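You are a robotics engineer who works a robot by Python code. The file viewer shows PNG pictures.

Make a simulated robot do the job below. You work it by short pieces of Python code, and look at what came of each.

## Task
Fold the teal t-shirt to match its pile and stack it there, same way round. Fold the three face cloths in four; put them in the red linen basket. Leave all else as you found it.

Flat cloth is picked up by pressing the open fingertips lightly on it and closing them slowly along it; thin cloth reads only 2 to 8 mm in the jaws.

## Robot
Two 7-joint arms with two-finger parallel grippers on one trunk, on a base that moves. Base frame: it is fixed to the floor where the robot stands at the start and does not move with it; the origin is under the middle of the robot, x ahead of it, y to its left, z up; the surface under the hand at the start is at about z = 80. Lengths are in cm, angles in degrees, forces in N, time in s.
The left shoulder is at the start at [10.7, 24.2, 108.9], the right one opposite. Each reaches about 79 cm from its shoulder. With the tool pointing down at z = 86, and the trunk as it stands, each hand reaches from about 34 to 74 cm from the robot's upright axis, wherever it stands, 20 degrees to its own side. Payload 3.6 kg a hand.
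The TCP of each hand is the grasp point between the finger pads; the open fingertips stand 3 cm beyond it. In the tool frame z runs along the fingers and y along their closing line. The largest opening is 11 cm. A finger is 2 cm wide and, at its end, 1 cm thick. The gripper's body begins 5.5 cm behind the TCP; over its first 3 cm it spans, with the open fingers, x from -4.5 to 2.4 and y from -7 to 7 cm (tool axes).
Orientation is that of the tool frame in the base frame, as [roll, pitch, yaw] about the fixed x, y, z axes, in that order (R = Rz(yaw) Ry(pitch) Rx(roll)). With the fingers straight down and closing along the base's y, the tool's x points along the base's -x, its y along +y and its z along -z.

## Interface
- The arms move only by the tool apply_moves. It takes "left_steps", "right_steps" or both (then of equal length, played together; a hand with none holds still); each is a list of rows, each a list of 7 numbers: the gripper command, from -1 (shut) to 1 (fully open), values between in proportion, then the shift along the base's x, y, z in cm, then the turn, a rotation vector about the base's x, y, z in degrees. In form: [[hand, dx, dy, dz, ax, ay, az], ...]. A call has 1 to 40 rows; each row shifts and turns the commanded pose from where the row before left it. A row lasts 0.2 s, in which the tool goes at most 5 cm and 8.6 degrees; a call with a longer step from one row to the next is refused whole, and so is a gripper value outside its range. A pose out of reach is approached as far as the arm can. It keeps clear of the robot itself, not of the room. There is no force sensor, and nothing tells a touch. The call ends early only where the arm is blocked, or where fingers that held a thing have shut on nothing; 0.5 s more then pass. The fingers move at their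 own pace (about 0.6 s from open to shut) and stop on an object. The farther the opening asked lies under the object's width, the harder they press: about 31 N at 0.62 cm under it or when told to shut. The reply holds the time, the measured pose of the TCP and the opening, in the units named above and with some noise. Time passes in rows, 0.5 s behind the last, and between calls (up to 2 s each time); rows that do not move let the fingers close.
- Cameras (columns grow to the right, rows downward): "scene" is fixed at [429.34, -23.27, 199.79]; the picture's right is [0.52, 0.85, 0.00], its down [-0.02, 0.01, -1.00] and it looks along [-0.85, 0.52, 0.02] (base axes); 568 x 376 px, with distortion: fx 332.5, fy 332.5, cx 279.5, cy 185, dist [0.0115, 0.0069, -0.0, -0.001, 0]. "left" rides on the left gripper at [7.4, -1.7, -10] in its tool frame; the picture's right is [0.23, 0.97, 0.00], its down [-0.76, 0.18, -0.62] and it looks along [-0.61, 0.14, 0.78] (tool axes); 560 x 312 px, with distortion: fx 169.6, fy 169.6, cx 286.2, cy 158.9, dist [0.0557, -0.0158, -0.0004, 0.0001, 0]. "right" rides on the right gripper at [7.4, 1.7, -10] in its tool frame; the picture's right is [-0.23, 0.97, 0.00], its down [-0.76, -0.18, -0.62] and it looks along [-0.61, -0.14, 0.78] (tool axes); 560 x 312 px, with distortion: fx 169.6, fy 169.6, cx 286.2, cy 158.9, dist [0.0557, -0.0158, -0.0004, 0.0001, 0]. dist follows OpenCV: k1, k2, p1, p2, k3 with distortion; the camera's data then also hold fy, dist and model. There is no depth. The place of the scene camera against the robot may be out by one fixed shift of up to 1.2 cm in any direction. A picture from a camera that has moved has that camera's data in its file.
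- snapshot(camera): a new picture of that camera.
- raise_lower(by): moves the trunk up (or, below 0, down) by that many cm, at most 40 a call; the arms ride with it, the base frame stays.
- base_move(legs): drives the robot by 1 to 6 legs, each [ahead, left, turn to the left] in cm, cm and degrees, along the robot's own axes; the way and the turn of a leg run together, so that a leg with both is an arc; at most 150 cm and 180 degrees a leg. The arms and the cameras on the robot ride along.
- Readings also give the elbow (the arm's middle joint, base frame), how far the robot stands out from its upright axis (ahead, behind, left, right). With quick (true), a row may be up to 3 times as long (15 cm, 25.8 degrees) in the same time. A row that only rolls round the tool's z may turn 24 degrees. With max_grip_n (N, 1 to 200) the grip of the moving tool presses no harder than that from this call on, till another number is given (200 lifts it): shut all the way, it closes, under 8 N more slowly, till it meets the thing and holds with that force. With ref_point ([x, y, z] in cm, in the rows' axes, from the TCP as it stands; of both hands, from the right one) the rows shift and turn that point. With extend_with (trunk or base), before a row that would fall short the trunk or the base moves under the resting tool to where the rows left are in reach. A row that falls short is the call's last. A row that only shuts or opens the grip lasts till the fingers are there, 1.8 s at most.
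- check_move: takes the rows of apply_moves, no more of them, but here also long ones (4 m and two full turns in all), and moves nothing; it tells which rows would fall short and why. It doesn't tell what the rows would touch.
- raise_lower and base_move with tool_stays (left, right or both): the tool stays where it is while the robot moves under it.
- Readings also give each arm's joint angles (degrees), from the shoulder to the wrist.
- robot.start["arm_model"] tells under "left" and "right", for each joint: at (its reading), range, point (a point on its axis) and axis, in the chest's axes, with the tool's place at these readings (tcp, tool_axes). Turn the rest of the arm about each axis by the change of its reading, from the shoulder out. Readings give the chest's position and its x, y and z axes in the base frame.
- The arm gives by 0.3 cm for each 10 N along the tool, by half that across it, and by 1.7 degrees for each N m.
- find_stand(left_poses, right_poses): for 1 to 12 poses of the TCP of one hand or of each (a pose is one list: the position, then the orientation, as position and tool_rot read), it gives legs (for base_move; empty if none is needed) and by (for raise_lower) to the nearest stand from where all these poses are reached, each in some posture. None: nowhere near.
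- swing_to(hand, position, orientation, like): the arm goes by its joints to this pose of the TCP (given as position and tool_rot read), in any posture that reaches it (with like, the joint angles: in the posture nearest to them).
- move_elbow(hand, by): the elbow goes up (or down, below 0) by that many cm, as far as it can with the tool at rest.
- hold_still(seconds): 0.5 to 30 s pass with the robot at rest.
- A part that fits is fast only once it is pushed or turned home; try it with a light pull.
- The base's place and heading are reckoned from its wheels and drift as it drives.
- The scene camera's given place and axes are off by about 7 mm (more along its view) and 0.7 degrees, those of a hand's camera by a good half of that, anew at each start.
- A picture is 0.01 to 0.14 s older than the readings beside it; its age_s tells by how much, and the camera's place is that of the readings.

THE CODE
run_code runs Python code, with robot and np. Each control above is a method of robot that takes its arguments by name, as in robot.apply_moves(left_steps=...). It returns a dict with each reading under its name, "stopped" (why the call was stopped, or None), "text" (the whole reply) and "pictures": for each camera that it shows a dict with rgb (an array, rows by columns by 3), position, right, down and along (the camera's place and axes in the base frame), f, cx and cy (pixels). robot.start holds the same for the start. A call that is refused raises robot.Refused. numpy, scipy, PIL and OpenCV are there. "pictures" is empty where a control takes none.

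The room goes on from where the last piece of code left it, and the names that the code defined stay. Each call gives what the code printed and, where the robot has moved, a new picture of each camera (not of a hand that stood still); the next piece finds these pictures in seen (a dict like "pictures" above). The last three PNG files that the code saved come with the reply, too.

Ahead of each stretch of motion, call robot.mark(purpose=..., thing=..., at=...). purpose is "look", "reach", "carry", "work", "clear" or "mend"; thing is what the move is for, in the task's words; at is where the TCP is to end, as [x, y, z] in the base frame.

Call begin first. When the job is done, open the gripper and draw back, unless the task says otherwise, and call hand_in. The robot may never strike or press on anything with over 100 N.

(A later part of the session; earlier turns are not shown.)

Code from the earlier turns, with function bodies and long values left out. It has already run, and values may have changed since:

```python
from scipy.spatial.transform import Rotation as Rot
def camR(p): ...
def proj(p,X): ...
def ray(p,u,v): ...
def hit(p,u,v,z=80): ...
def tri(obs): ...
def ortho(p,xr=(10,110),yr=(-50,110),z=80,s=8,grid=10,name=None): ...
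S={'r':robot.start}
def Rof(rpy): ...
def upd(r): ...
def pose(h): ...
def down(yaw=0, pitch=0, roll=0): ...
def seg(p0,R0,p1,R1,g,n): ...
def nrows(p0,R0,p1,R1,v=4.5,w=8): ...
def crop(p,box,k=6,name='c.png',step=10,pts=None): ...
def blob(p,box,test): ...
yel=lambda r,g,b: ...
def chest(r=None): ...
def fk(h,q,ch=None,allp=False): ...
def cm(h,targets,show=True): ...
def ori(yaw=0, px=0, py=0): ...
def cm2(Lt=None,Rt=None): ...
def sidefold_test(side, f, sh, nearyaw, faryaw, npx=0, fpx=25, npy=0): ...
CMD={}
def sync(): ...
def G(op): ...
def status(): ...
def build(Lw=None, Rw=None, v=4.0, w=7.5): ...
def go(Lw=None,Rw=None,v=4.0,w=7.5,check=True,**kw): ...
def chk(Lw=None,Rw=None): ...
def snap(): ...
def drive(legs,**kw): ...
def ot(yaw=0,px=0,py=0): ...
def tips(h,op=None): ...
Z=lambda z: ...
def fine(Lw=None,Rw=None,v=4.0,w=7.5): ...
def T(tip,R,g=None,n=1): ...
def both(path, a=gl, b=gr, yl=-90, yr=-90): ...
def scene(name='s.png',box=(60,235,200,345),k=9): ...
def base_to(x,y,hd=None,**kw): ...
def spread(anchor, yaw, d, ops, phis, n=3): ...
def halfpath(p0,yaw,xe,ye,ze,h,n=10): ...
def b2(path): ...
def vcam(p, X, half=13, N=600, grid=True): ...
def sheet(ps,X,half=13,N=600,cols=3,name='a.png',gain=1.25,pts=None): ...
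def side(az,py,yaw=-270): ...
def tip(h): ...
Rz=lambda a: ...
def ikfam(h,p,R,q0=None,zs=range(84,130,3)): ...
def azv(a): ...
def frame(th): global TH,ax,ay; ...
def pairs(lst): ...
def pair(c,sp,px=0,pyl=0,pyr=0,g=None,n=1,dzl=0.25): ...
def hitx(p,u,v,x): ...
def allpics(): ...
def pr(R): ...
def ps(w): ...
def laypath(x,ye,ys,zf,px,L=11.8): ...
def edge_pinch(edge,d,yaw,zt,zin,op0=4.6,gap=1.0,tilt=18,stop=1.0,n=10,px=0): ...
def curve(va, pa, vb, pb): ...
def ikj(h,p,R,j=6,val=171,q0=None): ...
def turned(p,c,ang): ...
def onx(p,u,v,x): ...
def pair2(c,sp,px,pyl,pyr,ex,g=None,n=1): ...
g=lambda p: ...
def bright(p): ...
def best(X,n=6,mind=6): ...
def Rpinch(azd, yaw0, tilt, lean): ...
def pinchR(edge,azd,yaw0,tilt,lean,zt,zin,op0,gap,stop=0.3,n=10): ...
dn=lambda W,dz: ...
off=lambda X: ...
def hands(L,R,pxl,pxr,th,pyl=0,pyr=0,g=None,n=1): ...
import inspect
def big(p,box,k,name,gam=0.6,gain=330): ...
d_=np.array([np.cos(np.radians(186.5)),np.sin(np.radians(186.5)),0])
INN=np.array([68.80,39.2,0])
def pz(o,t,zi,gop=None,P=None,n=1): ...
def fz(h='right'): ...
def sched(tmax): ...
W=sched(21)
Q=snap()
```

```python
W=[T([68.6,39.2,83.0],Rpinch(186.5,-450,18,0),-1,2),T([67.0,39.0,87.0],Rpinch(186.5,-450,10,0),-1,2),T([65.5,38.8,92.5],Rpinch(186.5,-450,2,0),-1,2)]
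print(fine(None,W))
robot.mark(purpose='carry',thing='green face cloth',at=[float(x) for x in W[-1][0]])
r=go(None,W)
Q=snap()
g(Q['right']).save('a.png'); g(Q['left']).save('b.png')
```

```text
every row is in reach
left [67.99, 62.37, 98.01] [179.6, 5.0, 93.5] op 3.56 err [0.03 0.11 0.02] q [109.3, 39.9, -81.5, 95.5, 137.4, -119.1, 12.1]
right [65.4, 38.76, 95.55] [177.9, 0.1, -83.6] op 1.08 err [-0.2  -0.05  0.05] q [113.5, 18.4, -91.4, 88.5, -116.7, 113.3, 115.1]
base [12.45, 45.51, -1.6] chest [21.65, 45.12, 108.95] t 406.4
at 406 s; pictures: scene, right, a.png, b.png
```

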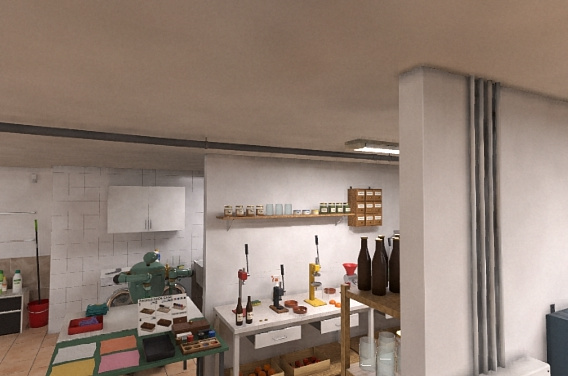

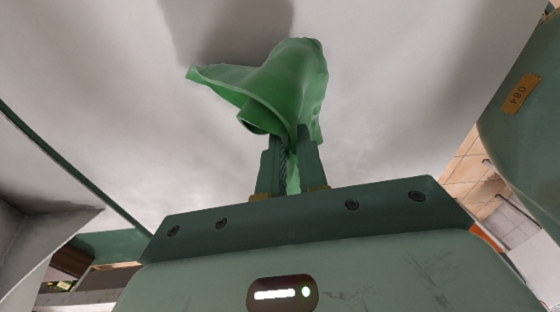

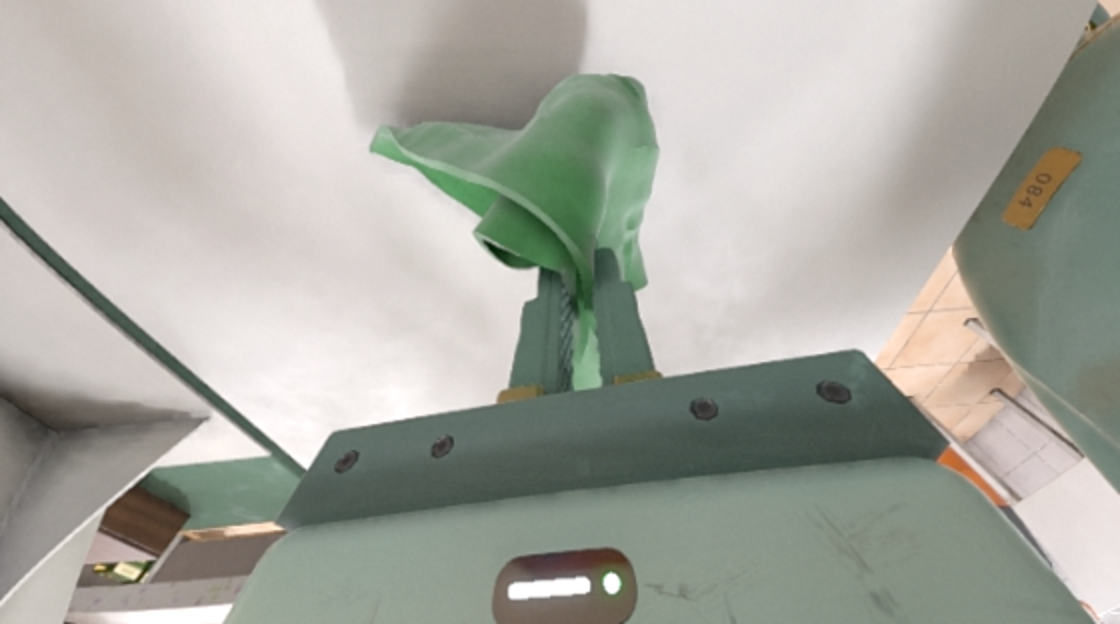

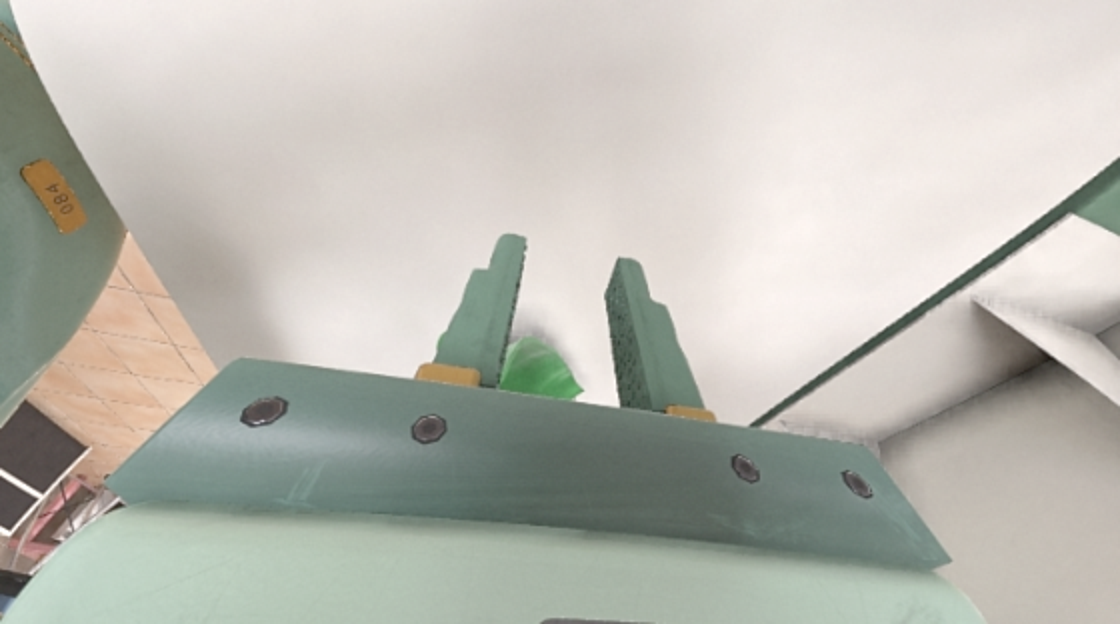

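```python
big(Q['right'],(170,20,350,210),6,'a.png',0.65,320)
big(Q['left'],(230,150,310,210),12,'b.png')
scene('c.png',(100,265,160,325),14)
print(np.round(Q['right']['position'],1),np.round(Q['left']['position'],1))
```

```text
[ 64.8  31.2 105.6] [ 65.6  70.6 107.3]
at 408 s; pictures: a.png, b.png, c.png
```

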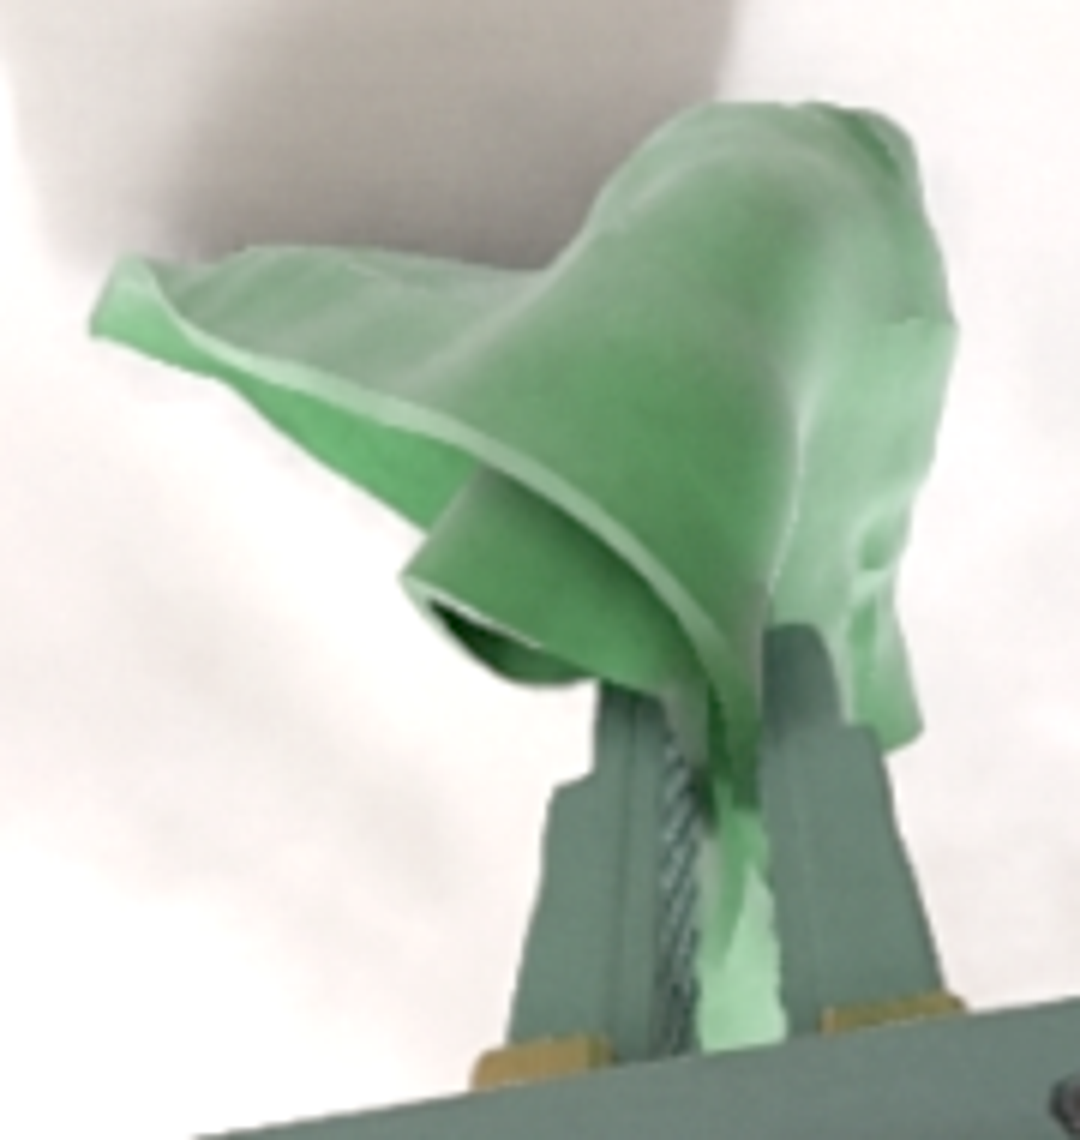

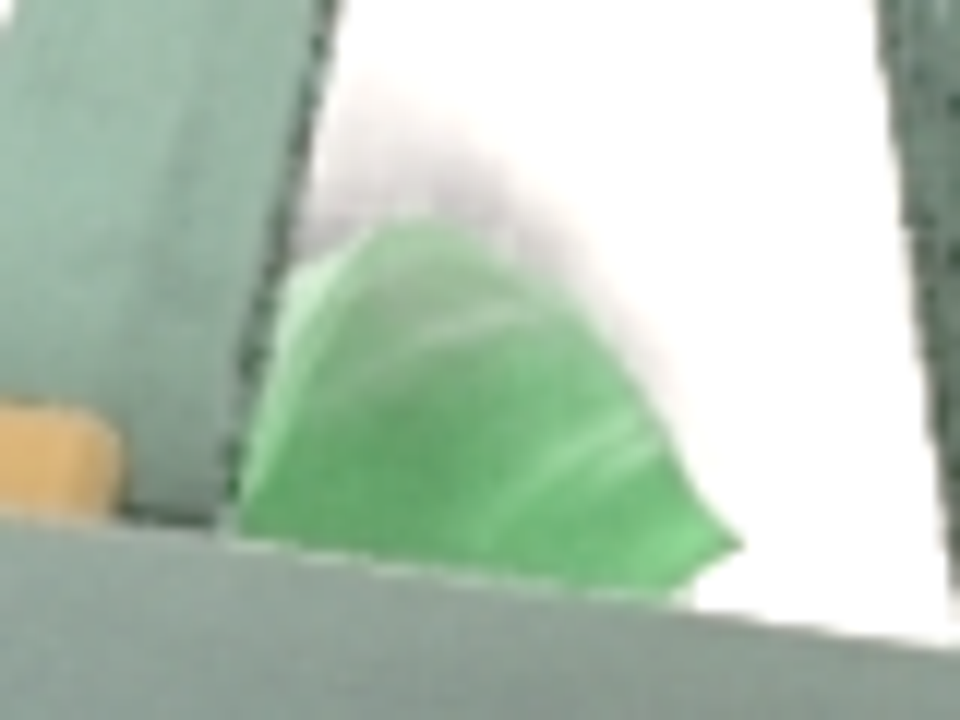

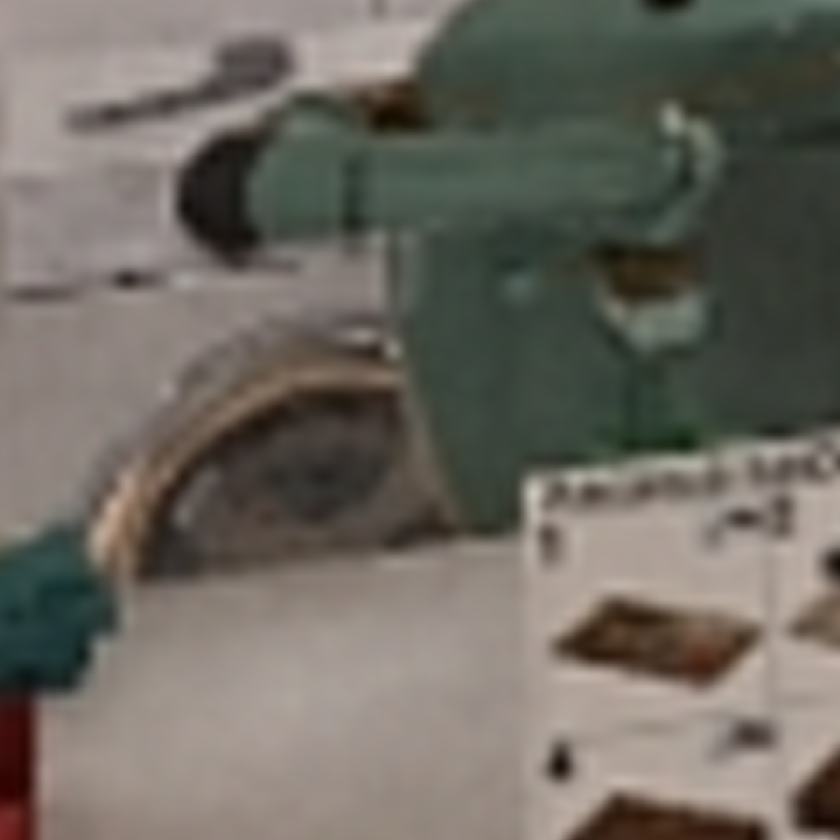

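```python
Q64=Q
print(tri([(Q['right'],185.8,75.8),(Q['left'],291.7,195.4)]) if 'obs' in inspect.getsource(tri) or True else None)
```

```text
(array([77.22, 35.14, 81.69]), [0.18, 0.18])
at 408 s; pictures: none, as the robot has not moved
```

```python
R_,L_=Q['right'],Q['left']
for a,b in [((320,144),(265,168)),((320,144),(254.6,172.5)),((323,142),(254.6,172.5)),((317,145),(265,168))]:
    print(a,b,tri([(R_,*a),(L_,*b)]))
for z in (80.2,82,84): print(z,'centre',np.round(hit(R_,303.3,37.5,z),1),'ffend L',np.round(hit(L_,265,168,z),1),'R edge',np.round(hit(R_,241.7,108.3,z),1))
ortho(R_,(54,84),(24,56),81.5,28,2,'a.png'); ortho(L_,(54,84),(24,56),81.5,28,2,'b.png')
```

```text
(320, 144) (265, 168) (array([64.58, 45.81, 85.07]), [3.76, 3.76])
(320, 144) (254.6, 172.5) (array([63.78, 45.01, 85.77]), [2.8, 2.8])
(323, 142) (254.6, 172.5) (array([63.58, 44.8 , 85.71]), [3.01, 3.01])
(317, 145) (265, 168) (array([64.78, 45.92, 85.03]), [3.54, 3.54])
80.2 centre [62.1 33.  80.2] ffend L [68.8 41.6 80.2] R edge [71.8 40.5 80.2]
82 centre [62.3 32.9 82. ] ffend L [68.6 43.5 82. ] R edge [71.3 39.9 82. ]
84 centre [62.5 32.8 84. ] ffend L [68.4 45.6 84. ] R edge [70.8 39.1 84. ]
at 408 s; pictures: a.png, b.png
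```

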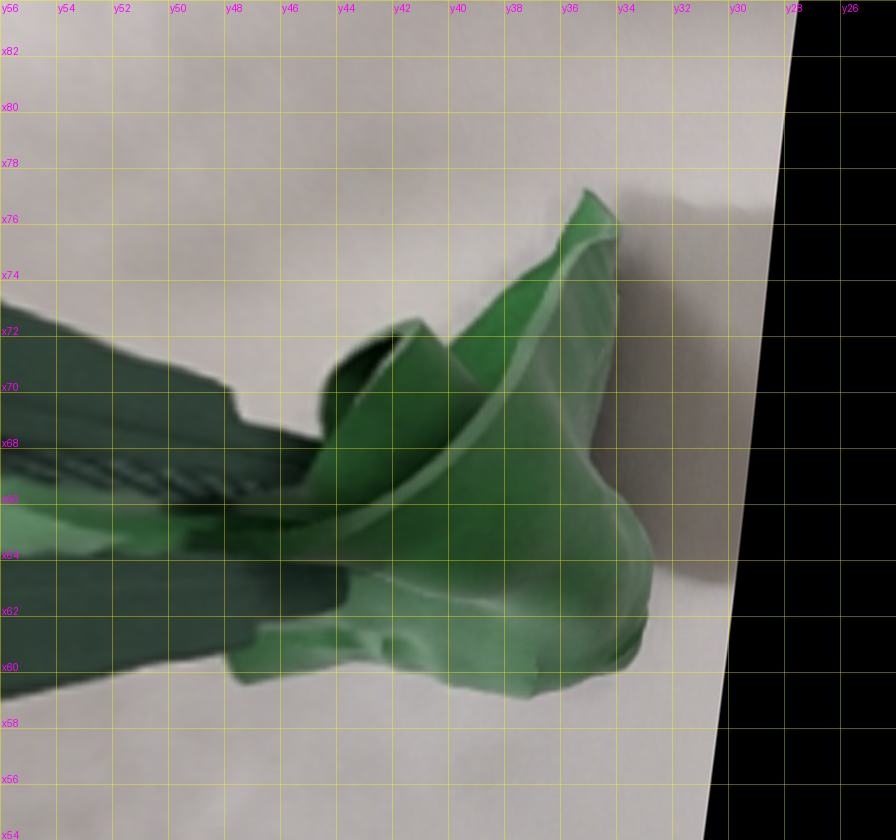

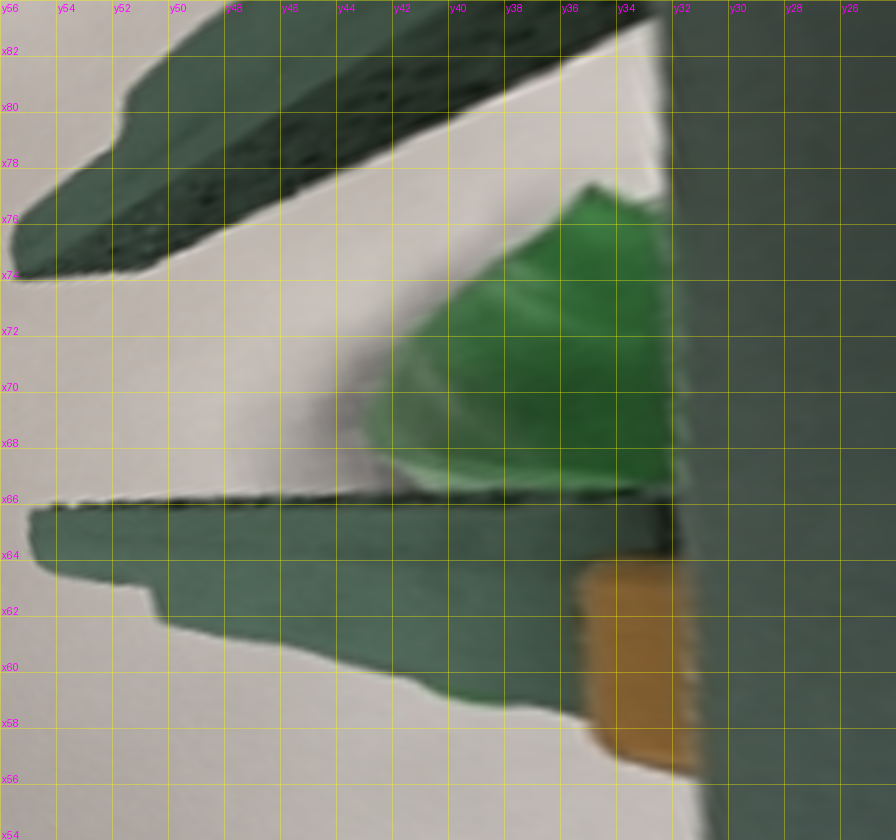

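```python
frame(-2)
print(Rot.from_matrix(CMD['right'][1].as_matrix()).as_euler('xyz',degrees=True), ot(-261.5,0,0).as_euler('xyz',degrees=True))
W=[T([66.5,37.0,96.0],ot(-250,0,0),-1,3),T([70,31,100],ot(-205,3,0),-1,7),T([74,24.5,102],ot(-165,6,0),-1,7),T([76,21.5,102.5],ot(-139,8,0),-1,5)]
print(fine(None,W,v=3,w=6.5))
```

```text
[178.    0.  -83.5] [180.    0.  -83.5]
every row is in reach
at 408 s; pictures: scene
```

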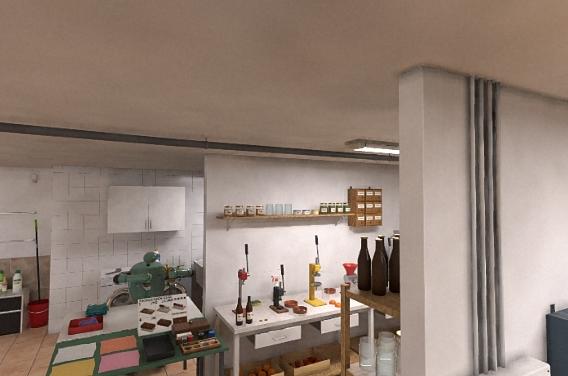

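```python
robot.mark(purpose='carry',thing='green face cloth',at=[float(x) for x in W[-1][0]])
r=go(None,W[:1],v=3,w=6.5)
Q=snap()
big(Q['right'],(170,20,350,210),6,'a.png',0.65,320)
g(Q['left']).save('b.png')
```

```text
left [67.98, 62.36, 98.02] [179.5, 5.0, 93.5] op 3.56 err [0.02 0.1  0.03] q [109.3, 39.9, -81.5, 95.5, 137.4, -119.1, 12.1]
right [66.32, 36.92, 99.03] [179.9, 0.1, -72.1] op 1.04 err [-0.18 -0.08  0.03] q [118.5, 20.7, -92.2, 87.9, -114.5, 114.2, 100.3]
base [12.45, 45.51, -1.6] chest [21.64, 45.11, 108.96] t 409.2
at 409 s; pictures: scene, right, a.png, b.png
```

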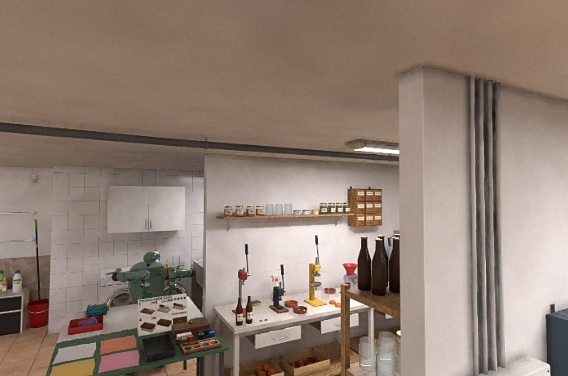

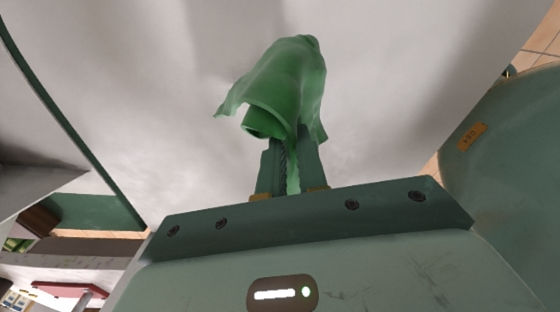

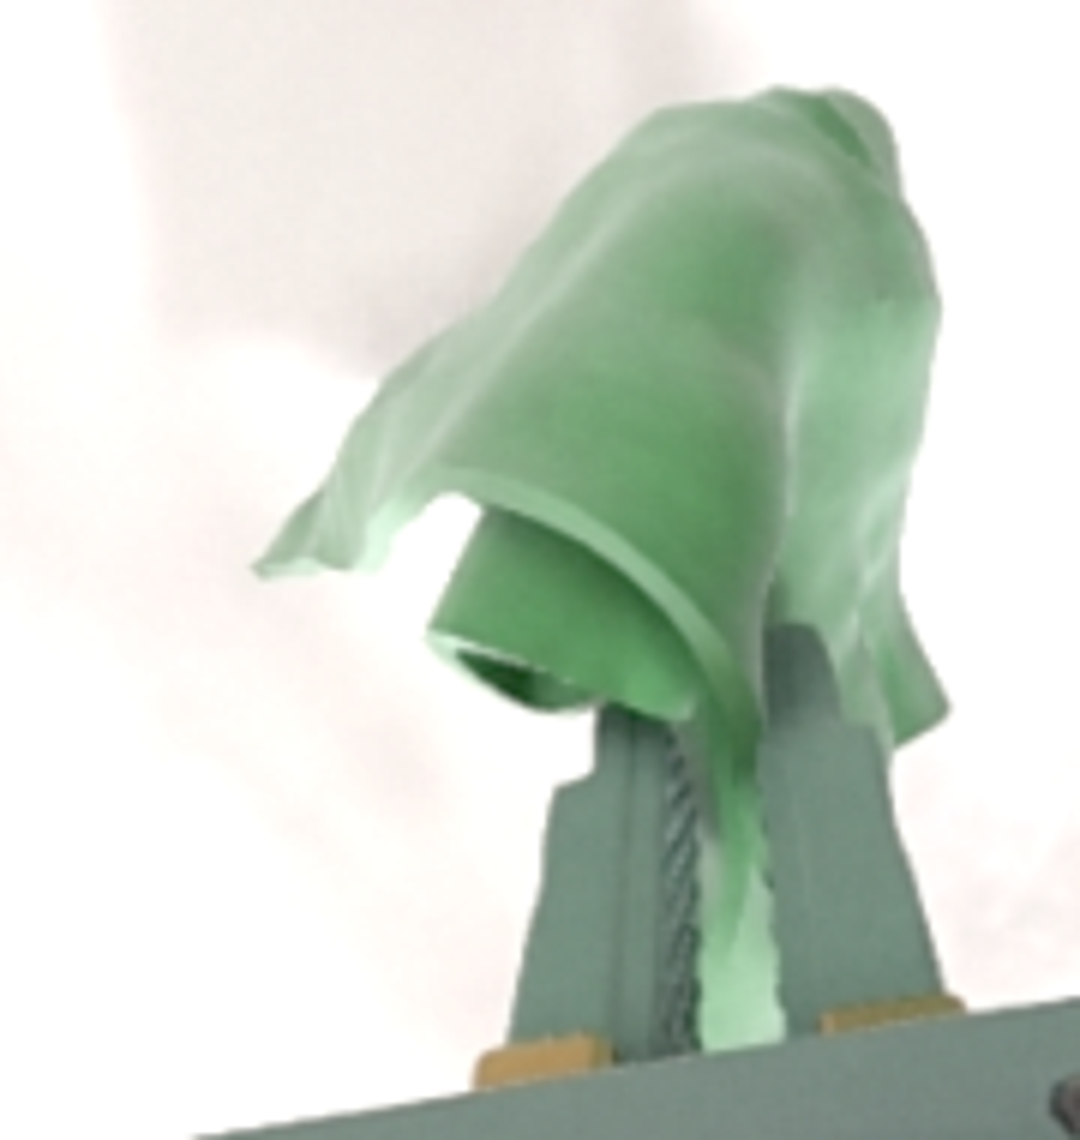

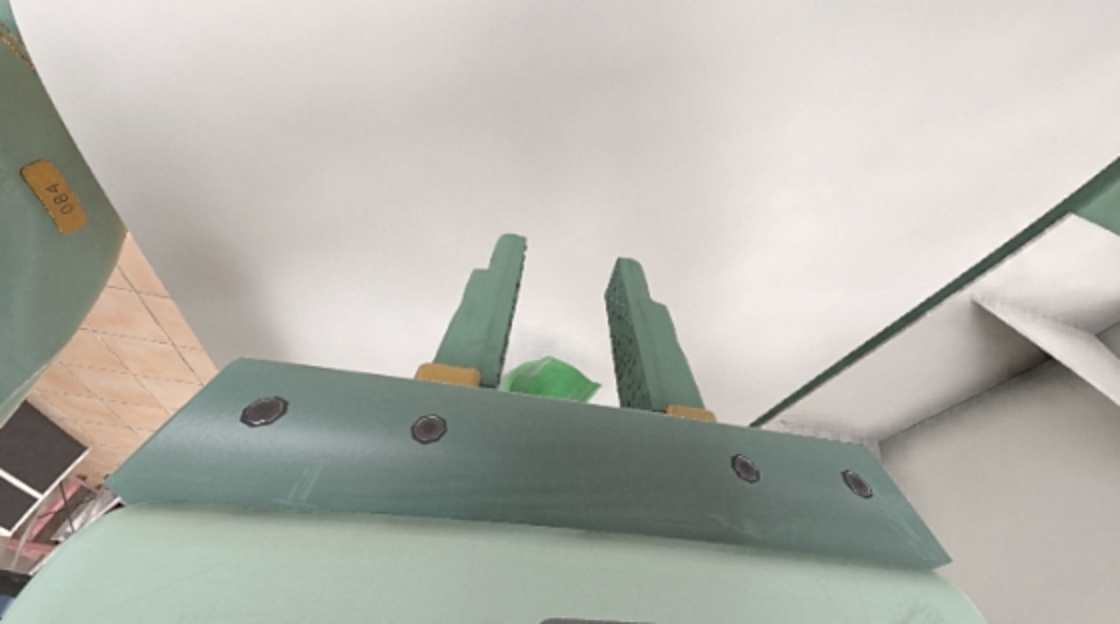

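```python
Q65=Q; R_,L_=Q['right'],Q['left']
big(L_,(240,160,320,210),12,'b.png')
print(tri([(R_,212.5,115),(L_,300,192.5)]))
ortho(R_,(54,84),(24,56),83.5,28,2,'a.png'); ortho(L_,(54,84),(24,56),83.5,28,2,'c.png')
```

```text
(array([77.13, 41.17, 84.91]), [0.19, 0.19])
at 409 s; pictures: b.png, a.png, c.png
```

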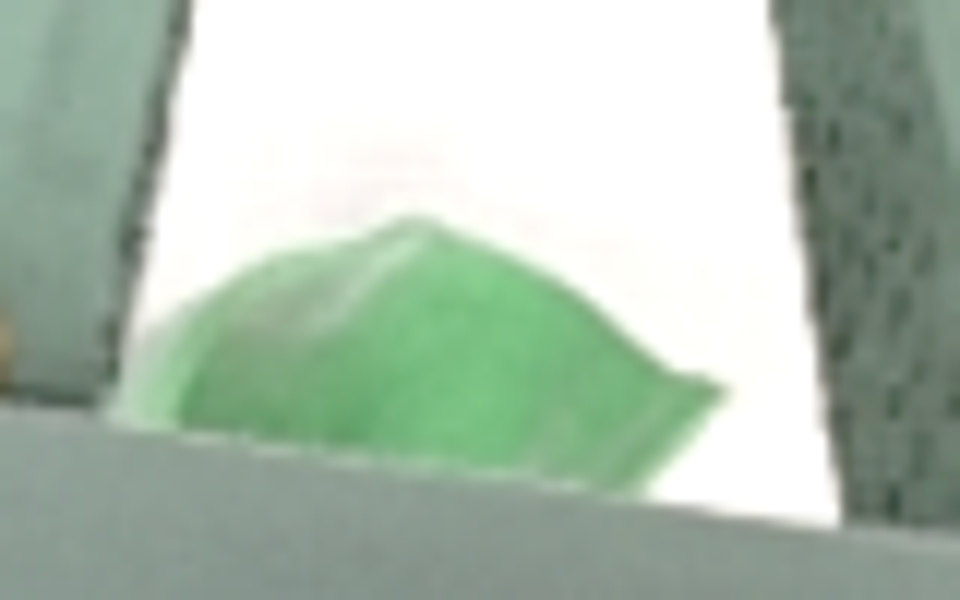

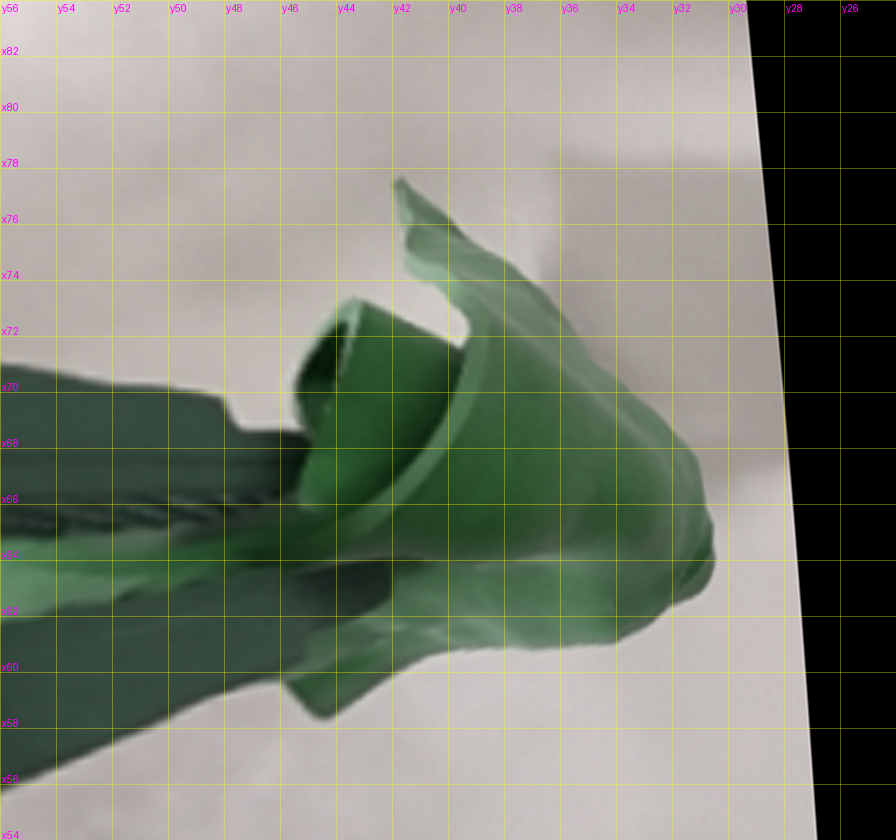

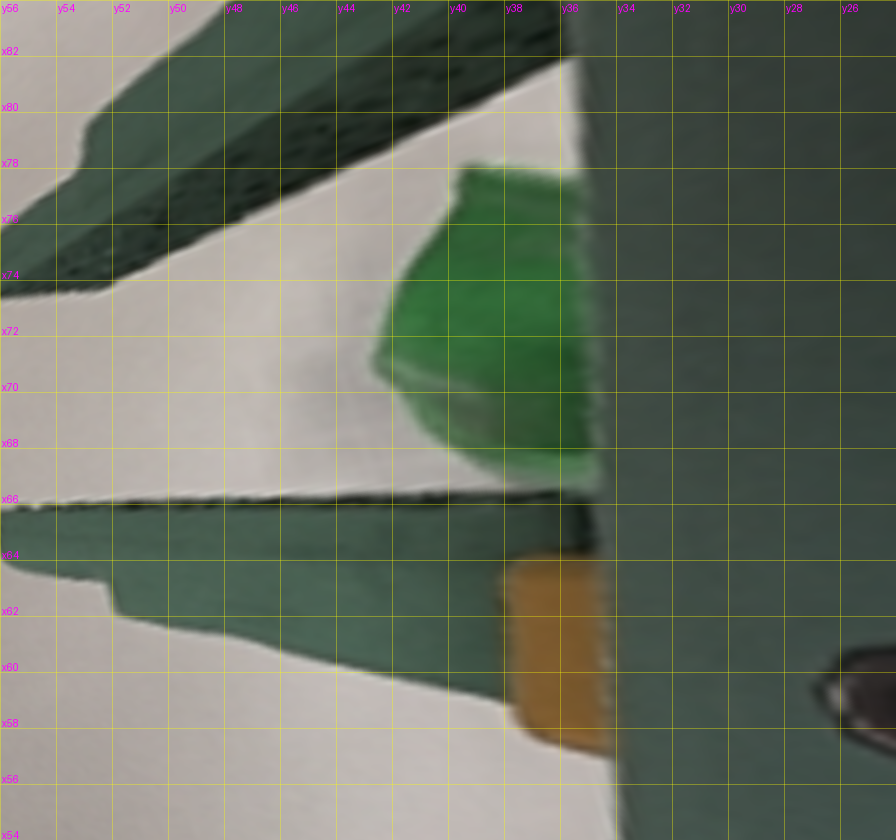

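```python
W=[T([70,31,100],ot(-210,2,0),-1,7),T([73.5,25.5,102],ot(-175,5,0),-1,6),T([75.5,22.5,102.5],ot(-150,7,0),-1,5)]
robot.mark(purpose='carry',thing='green face cloth',at=[74.0,-15.0,105.5])
r=go(None,W,v=3,w=6.5)
Q=snap(); big(Q['right'],(170,20,350,210),5,'b.png',0.65,320)
if S['r']['right_opening']>0.8:
    base_to(10.8,8,-1)
    Q=snap(); Q66=Q
    g(Q['right']).save('a.png'); ortho(Q['right'],(62,102),(-36,8),86.3,22,4,'c.png')
```

```text
left [67.97, 62.36, 98.03] [179.5, 5.0, 93.5] op 3.56 err [0.01 0.1  0.04] q [109.3, 39.9, -81.5, 95.5, 137.4, -119.1, 12.1]
right [75.0, 22.38, 105.53] [176.6, -6.2, 28.1] op 1.01 err [-0.13 -0.13  0.05] q [131.2, 29.9, -106.4, 71.1, -106.9, 109.1, -25.7]
base [12.45, 45.51, -1.6] chest [21.63, 45.11, 108.96] t 413.5
left [66.39, 25.77, 98.04] [179.5, 5.0, 94.3] op 3.56 err [0. 0. 0.] q [109.3, 39.9, -81.5, 95.5, 137.4, -119.1, 12.1]
right [73.92, -14.09, 105.49] [176.7, -6.2, 28.8] op 1.01 err [0. 0. 0.] q [131.2, 29.9, -106.4, 71.1, -106.9, 109.2, -25.6]
base [11.14, 7.67, -0.6] chest [20.26, 7.89, 108.97] t 416.4
at 416 s; pictures: scene, right, left, b.png, a.png, c.png
```

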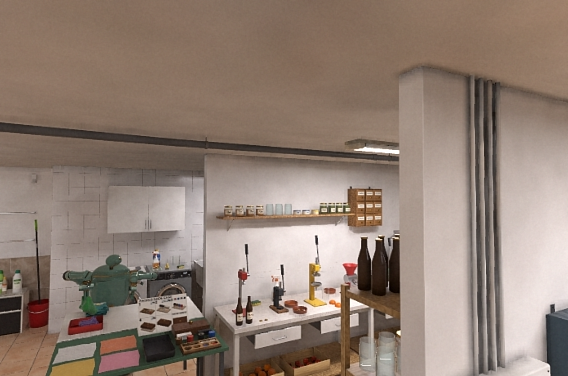

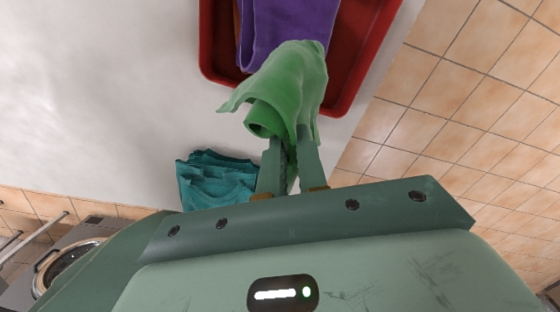

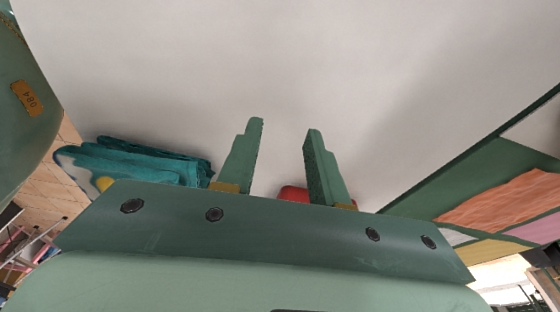

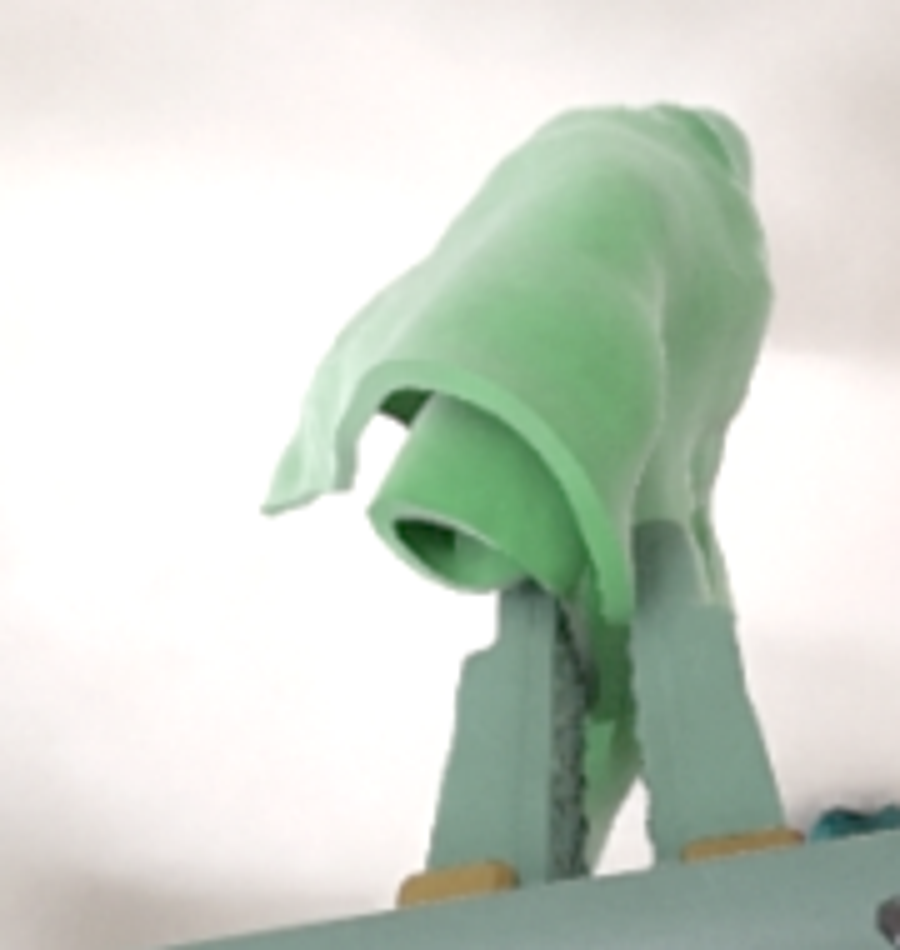

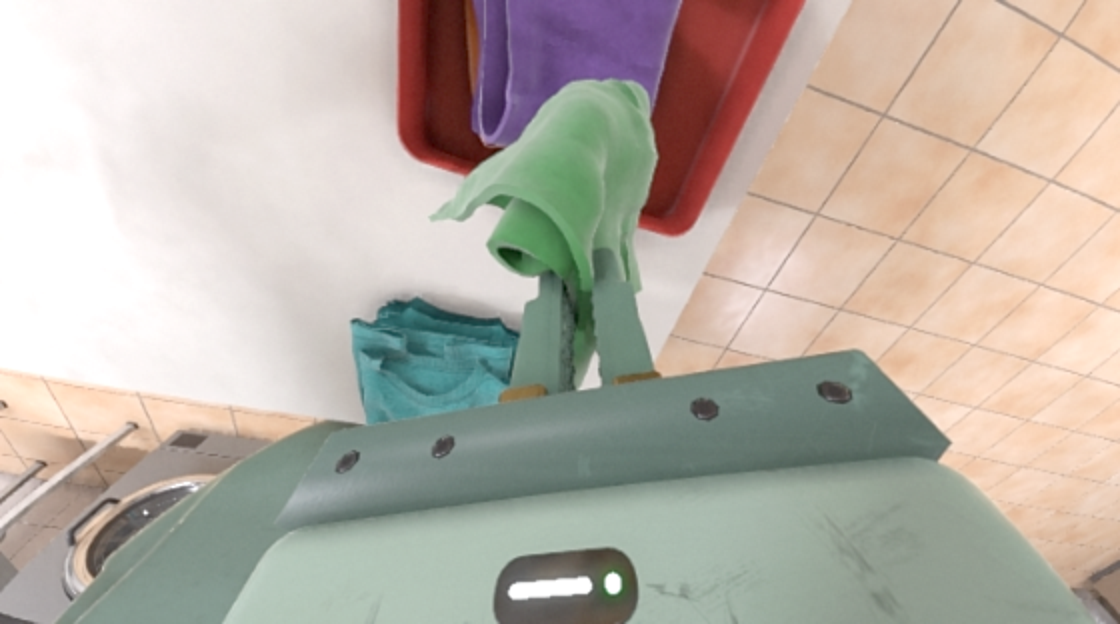

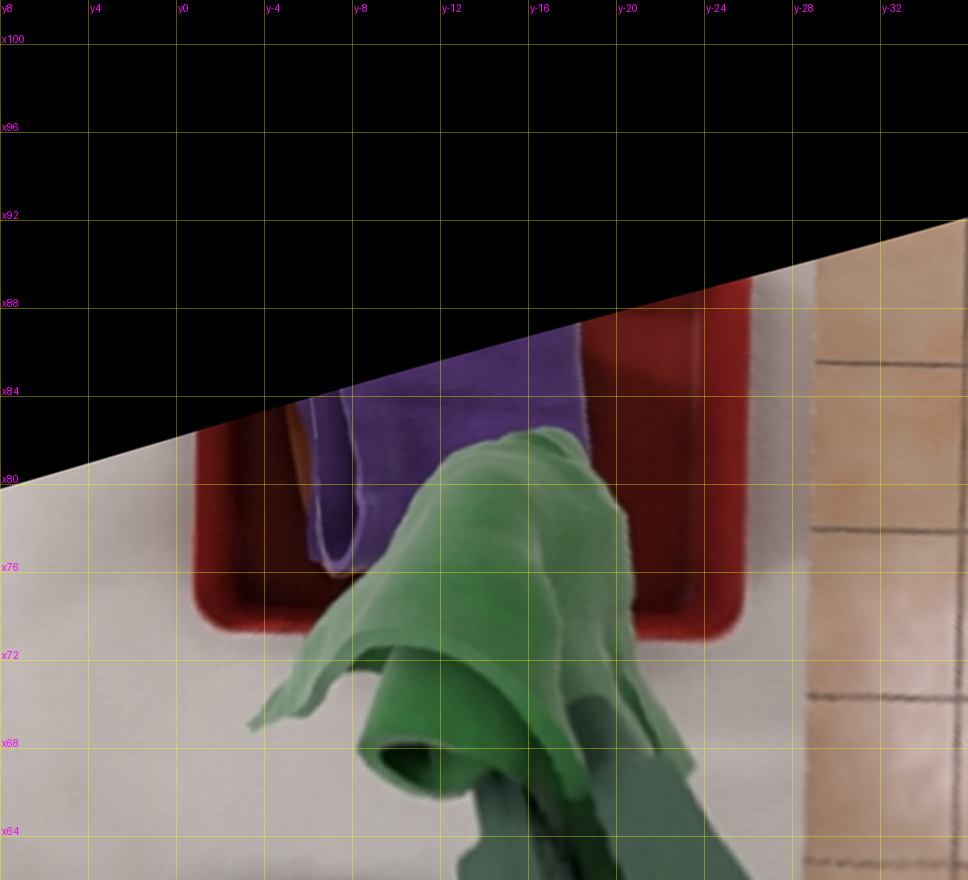

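```python
R_=Q['right']; t=tip('right'); print('tip',np.round(t,1),'cam',np.round(R_['position'],1))
for z in (90,91.2,92.5): print(z,'corner',np.round(hit(R_,215.5,108.5,z)-t,1),'apex',np.round(hit(R_,312,41,z+1)-t,1),'34end',np.round(hit(R_,319,145,z)-t,1))
for z in (84,85.5,87): print(z,'purple corner',np.round(hit(R_,247,73,z),1),'purple fold',np.round(hit(R_,335,20,z),1))
W=[T([79,-15.5,101],ot(-150,10,0),-1,3),T([82.3,-16.2,98.0],ot(-150,13,0),-1,3)]
print(fine(None,W,v=3))
W2=W+[T([82.5,-16.2,94.0],ot(-152,12,0),-1,3),T([82.6,-14.5,91.0],ot(-165,10,-8),-1,3),T([82.6,-12,88.5],ot(-177,8,-14),-1,3),T([82.6,-9.6,86.2],ot(-180,7,-18),-1,3)]
print(fine(None,W2,v=3))
```

```text
tip [ 74.3 -14.1 102.5] cam [ 79.9 -12.1 116.3]
90 corner [ -3.9   9.5 -12.5] apex [  7.7  -1.5 -11.5] 34end [ -5.7  -7.9 -12.5]
91.2 corner [ -3.4   9.2 -11.3] apex [  7.6  -1.4 -10.3] 34end [ -5.2  -7.5 -11.3]
92.5 corner [ -3.    8.8 -10. ] apex [ 7.5 -1.2 -9. ] 34end [ -4.6  -7.  -10. ]
84 purple corner [75.6 -7.5 84. ] purple fold [ 85.8 -19.   84. ]
85.5 purple corner [75.8 -7.8 85.5] purple fold [ 85.5 -18.7  85.5]
87 purple corner [76. -8. 87.] purple fold [ 85.2 -18.3  87. ]
every row is in reach
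every row is in reach
at 419 s; pictures: scene
```

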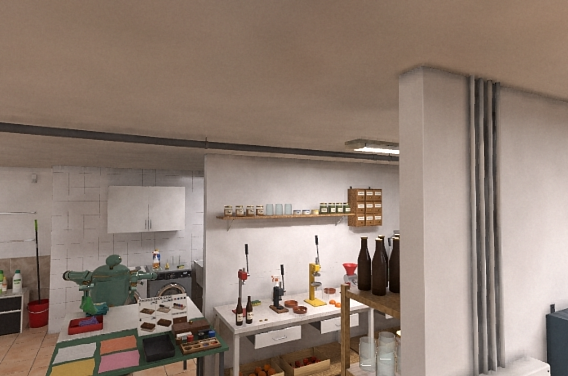

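```python
W=[T([78.5,-15.0,101.3],ot(-150,9,0),-1,2),T([81.2,-15.6,98.8],ot(-150,11,0),-1,2),T([81.5,-15.8,95.5],ot(-151,11,0),-1,3)]
robot.mark(purpose='carry',thing='green face cloth',at=[82.0,-10.0,89.0])
r=go(None,W,v=3)
Q=snap(); Q67=Q
g(Q['right']).save('a.png'); ortho(Q['right'],(66,98),(-30,4),84.5,26,2,'c.png'); scene('b.png',(65,290,110,335),18)
```

```text
left [66.38, 25.8, 98.05] [179.5, 5.0, 94.3] op 3.56 err [-0.01  0.03  0.01] q [109.3, 39.9, -81.5, 95.5, 137.4, -119.1, 12.1]
right [80.96, -15.8, 98.47] [174.6, -9.6, 27.8] op 1.01 err [ 0.03 -0.02  0.03] q [120.1, 23.8, -105.9, 54.1, -108.2, 97.8, -29.1]
base [11.14, 7.67, -0.6] chest [20.25, 7.92, 108.97] t 420.4
at 420 s; pictures: scene, right, a.png, c.png, b.png
```

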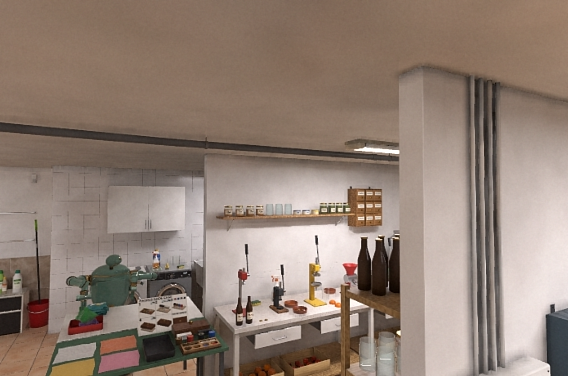

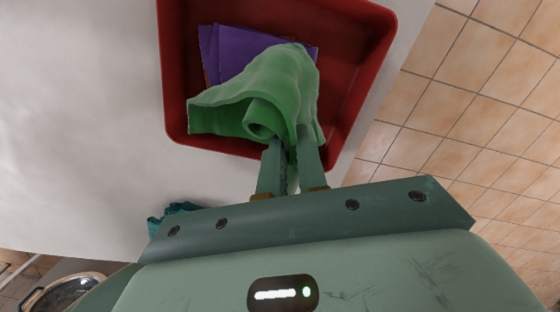

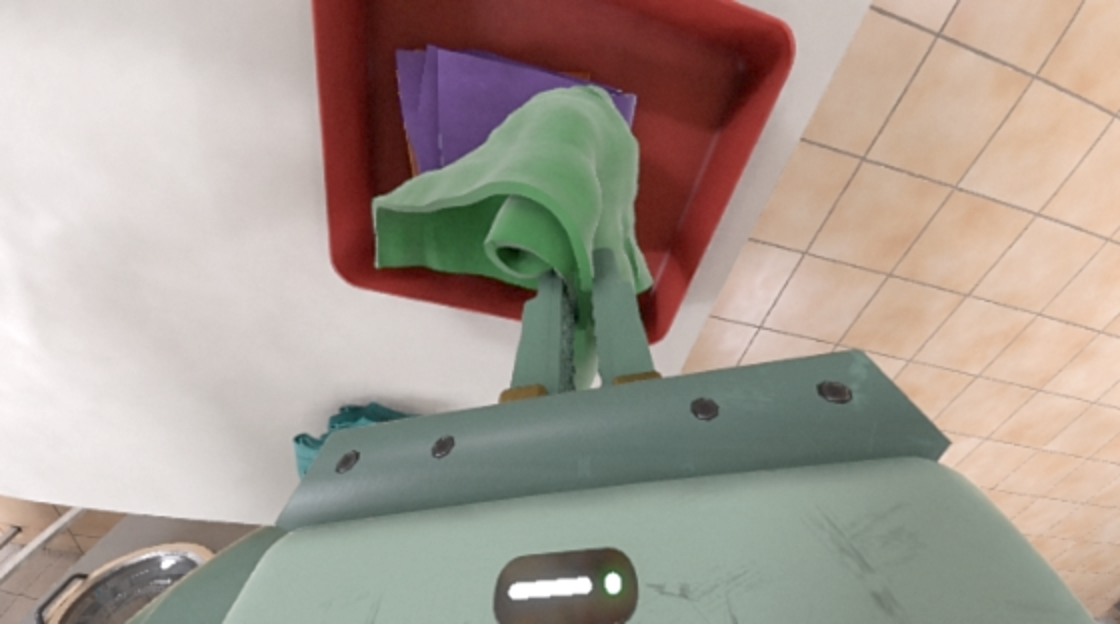

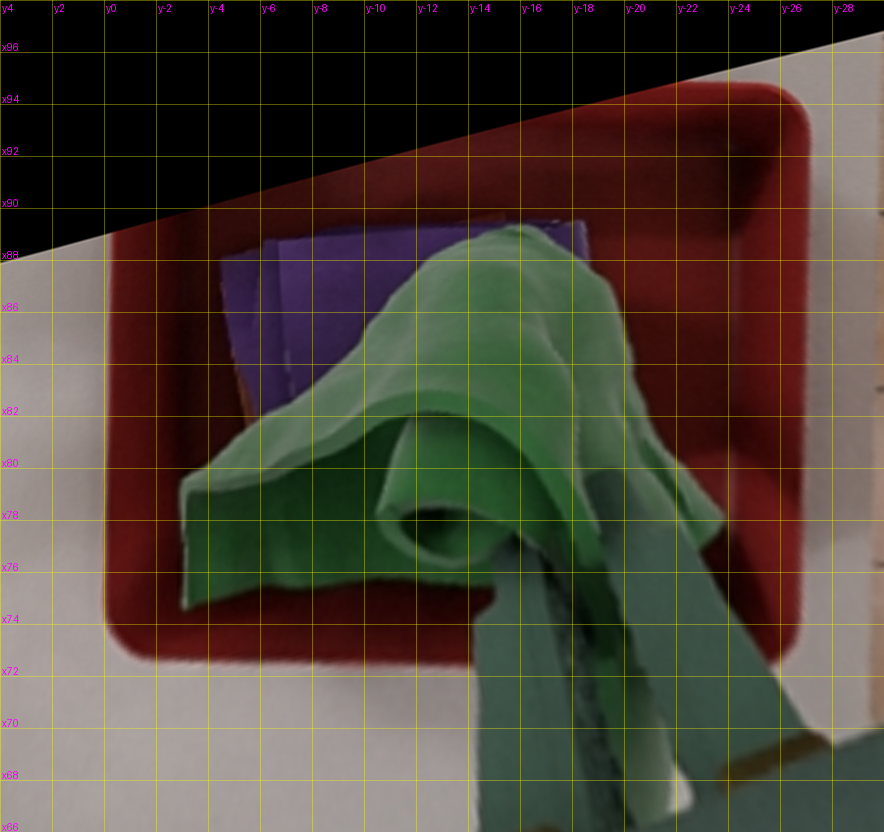

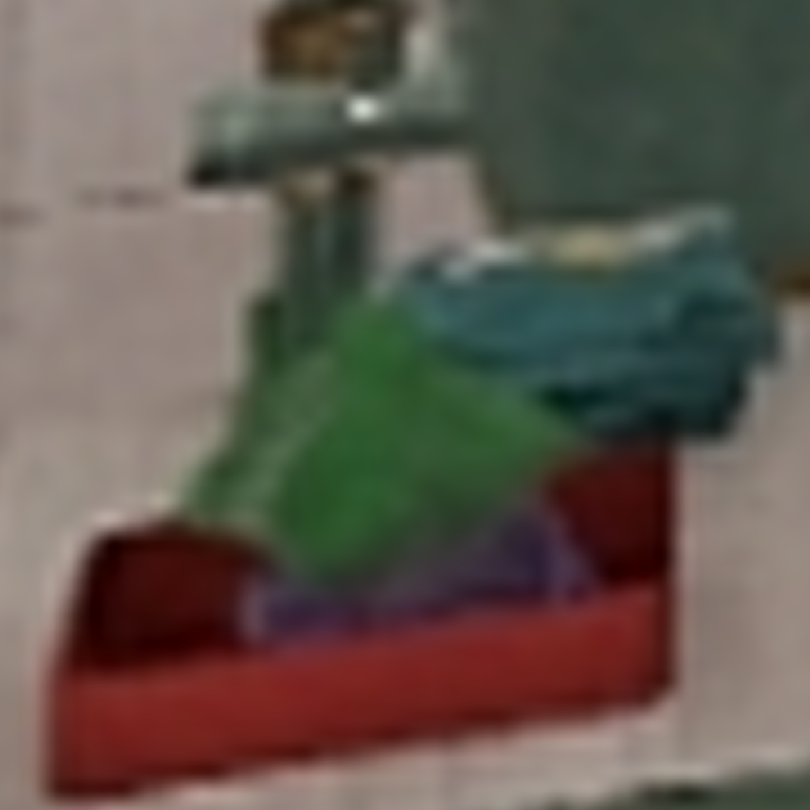

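```python
W=[T([82.0,-14.2,93.2],ot(-162,10,-4),-1,3),T([82.3,-11.8,90.6],ot(-173,8,-10),-1,3),T([82.3,-9.8,88.4],ot(-179,7,-16),-1,3)]
print(fine(None,W,v=3))
robot.mark(purpose='carry',thing='green face cloth',at=[82.0,-7.5,89.0])
r=go(None,W,v=3)
Q=snap(); Q68=Q
g(Q['right']).save('a.png'); ortho(Q['right'],(66,98),(-30,4),85.5,26,2,'c.png'); scene('b.png',(65,290,110,335),18)
```

```text
every row is in reach
left [66.38, 25.79, 98.05] [179.5, 5.0, 94.3] op 3.56 err [-0.01  0.02  0.01] q [109.3, 39.8, -81.5, 95.5, 137.4, -119.1, 12.1]
right [82.03, -8.91, 91.29] [163.6, -6.5, 0.9] op 0.97 err [0.07 0.06 0.03] q [111.5, 0.6, -114.1, 31.1, -115.8, 103.9, -4.0]
base [11.14, 7.67, -0.6] chest [20.25, 7.92, 108.97] t 422.8
at 423 s; pictures: scene, right, a.png, c.png, b.png
```

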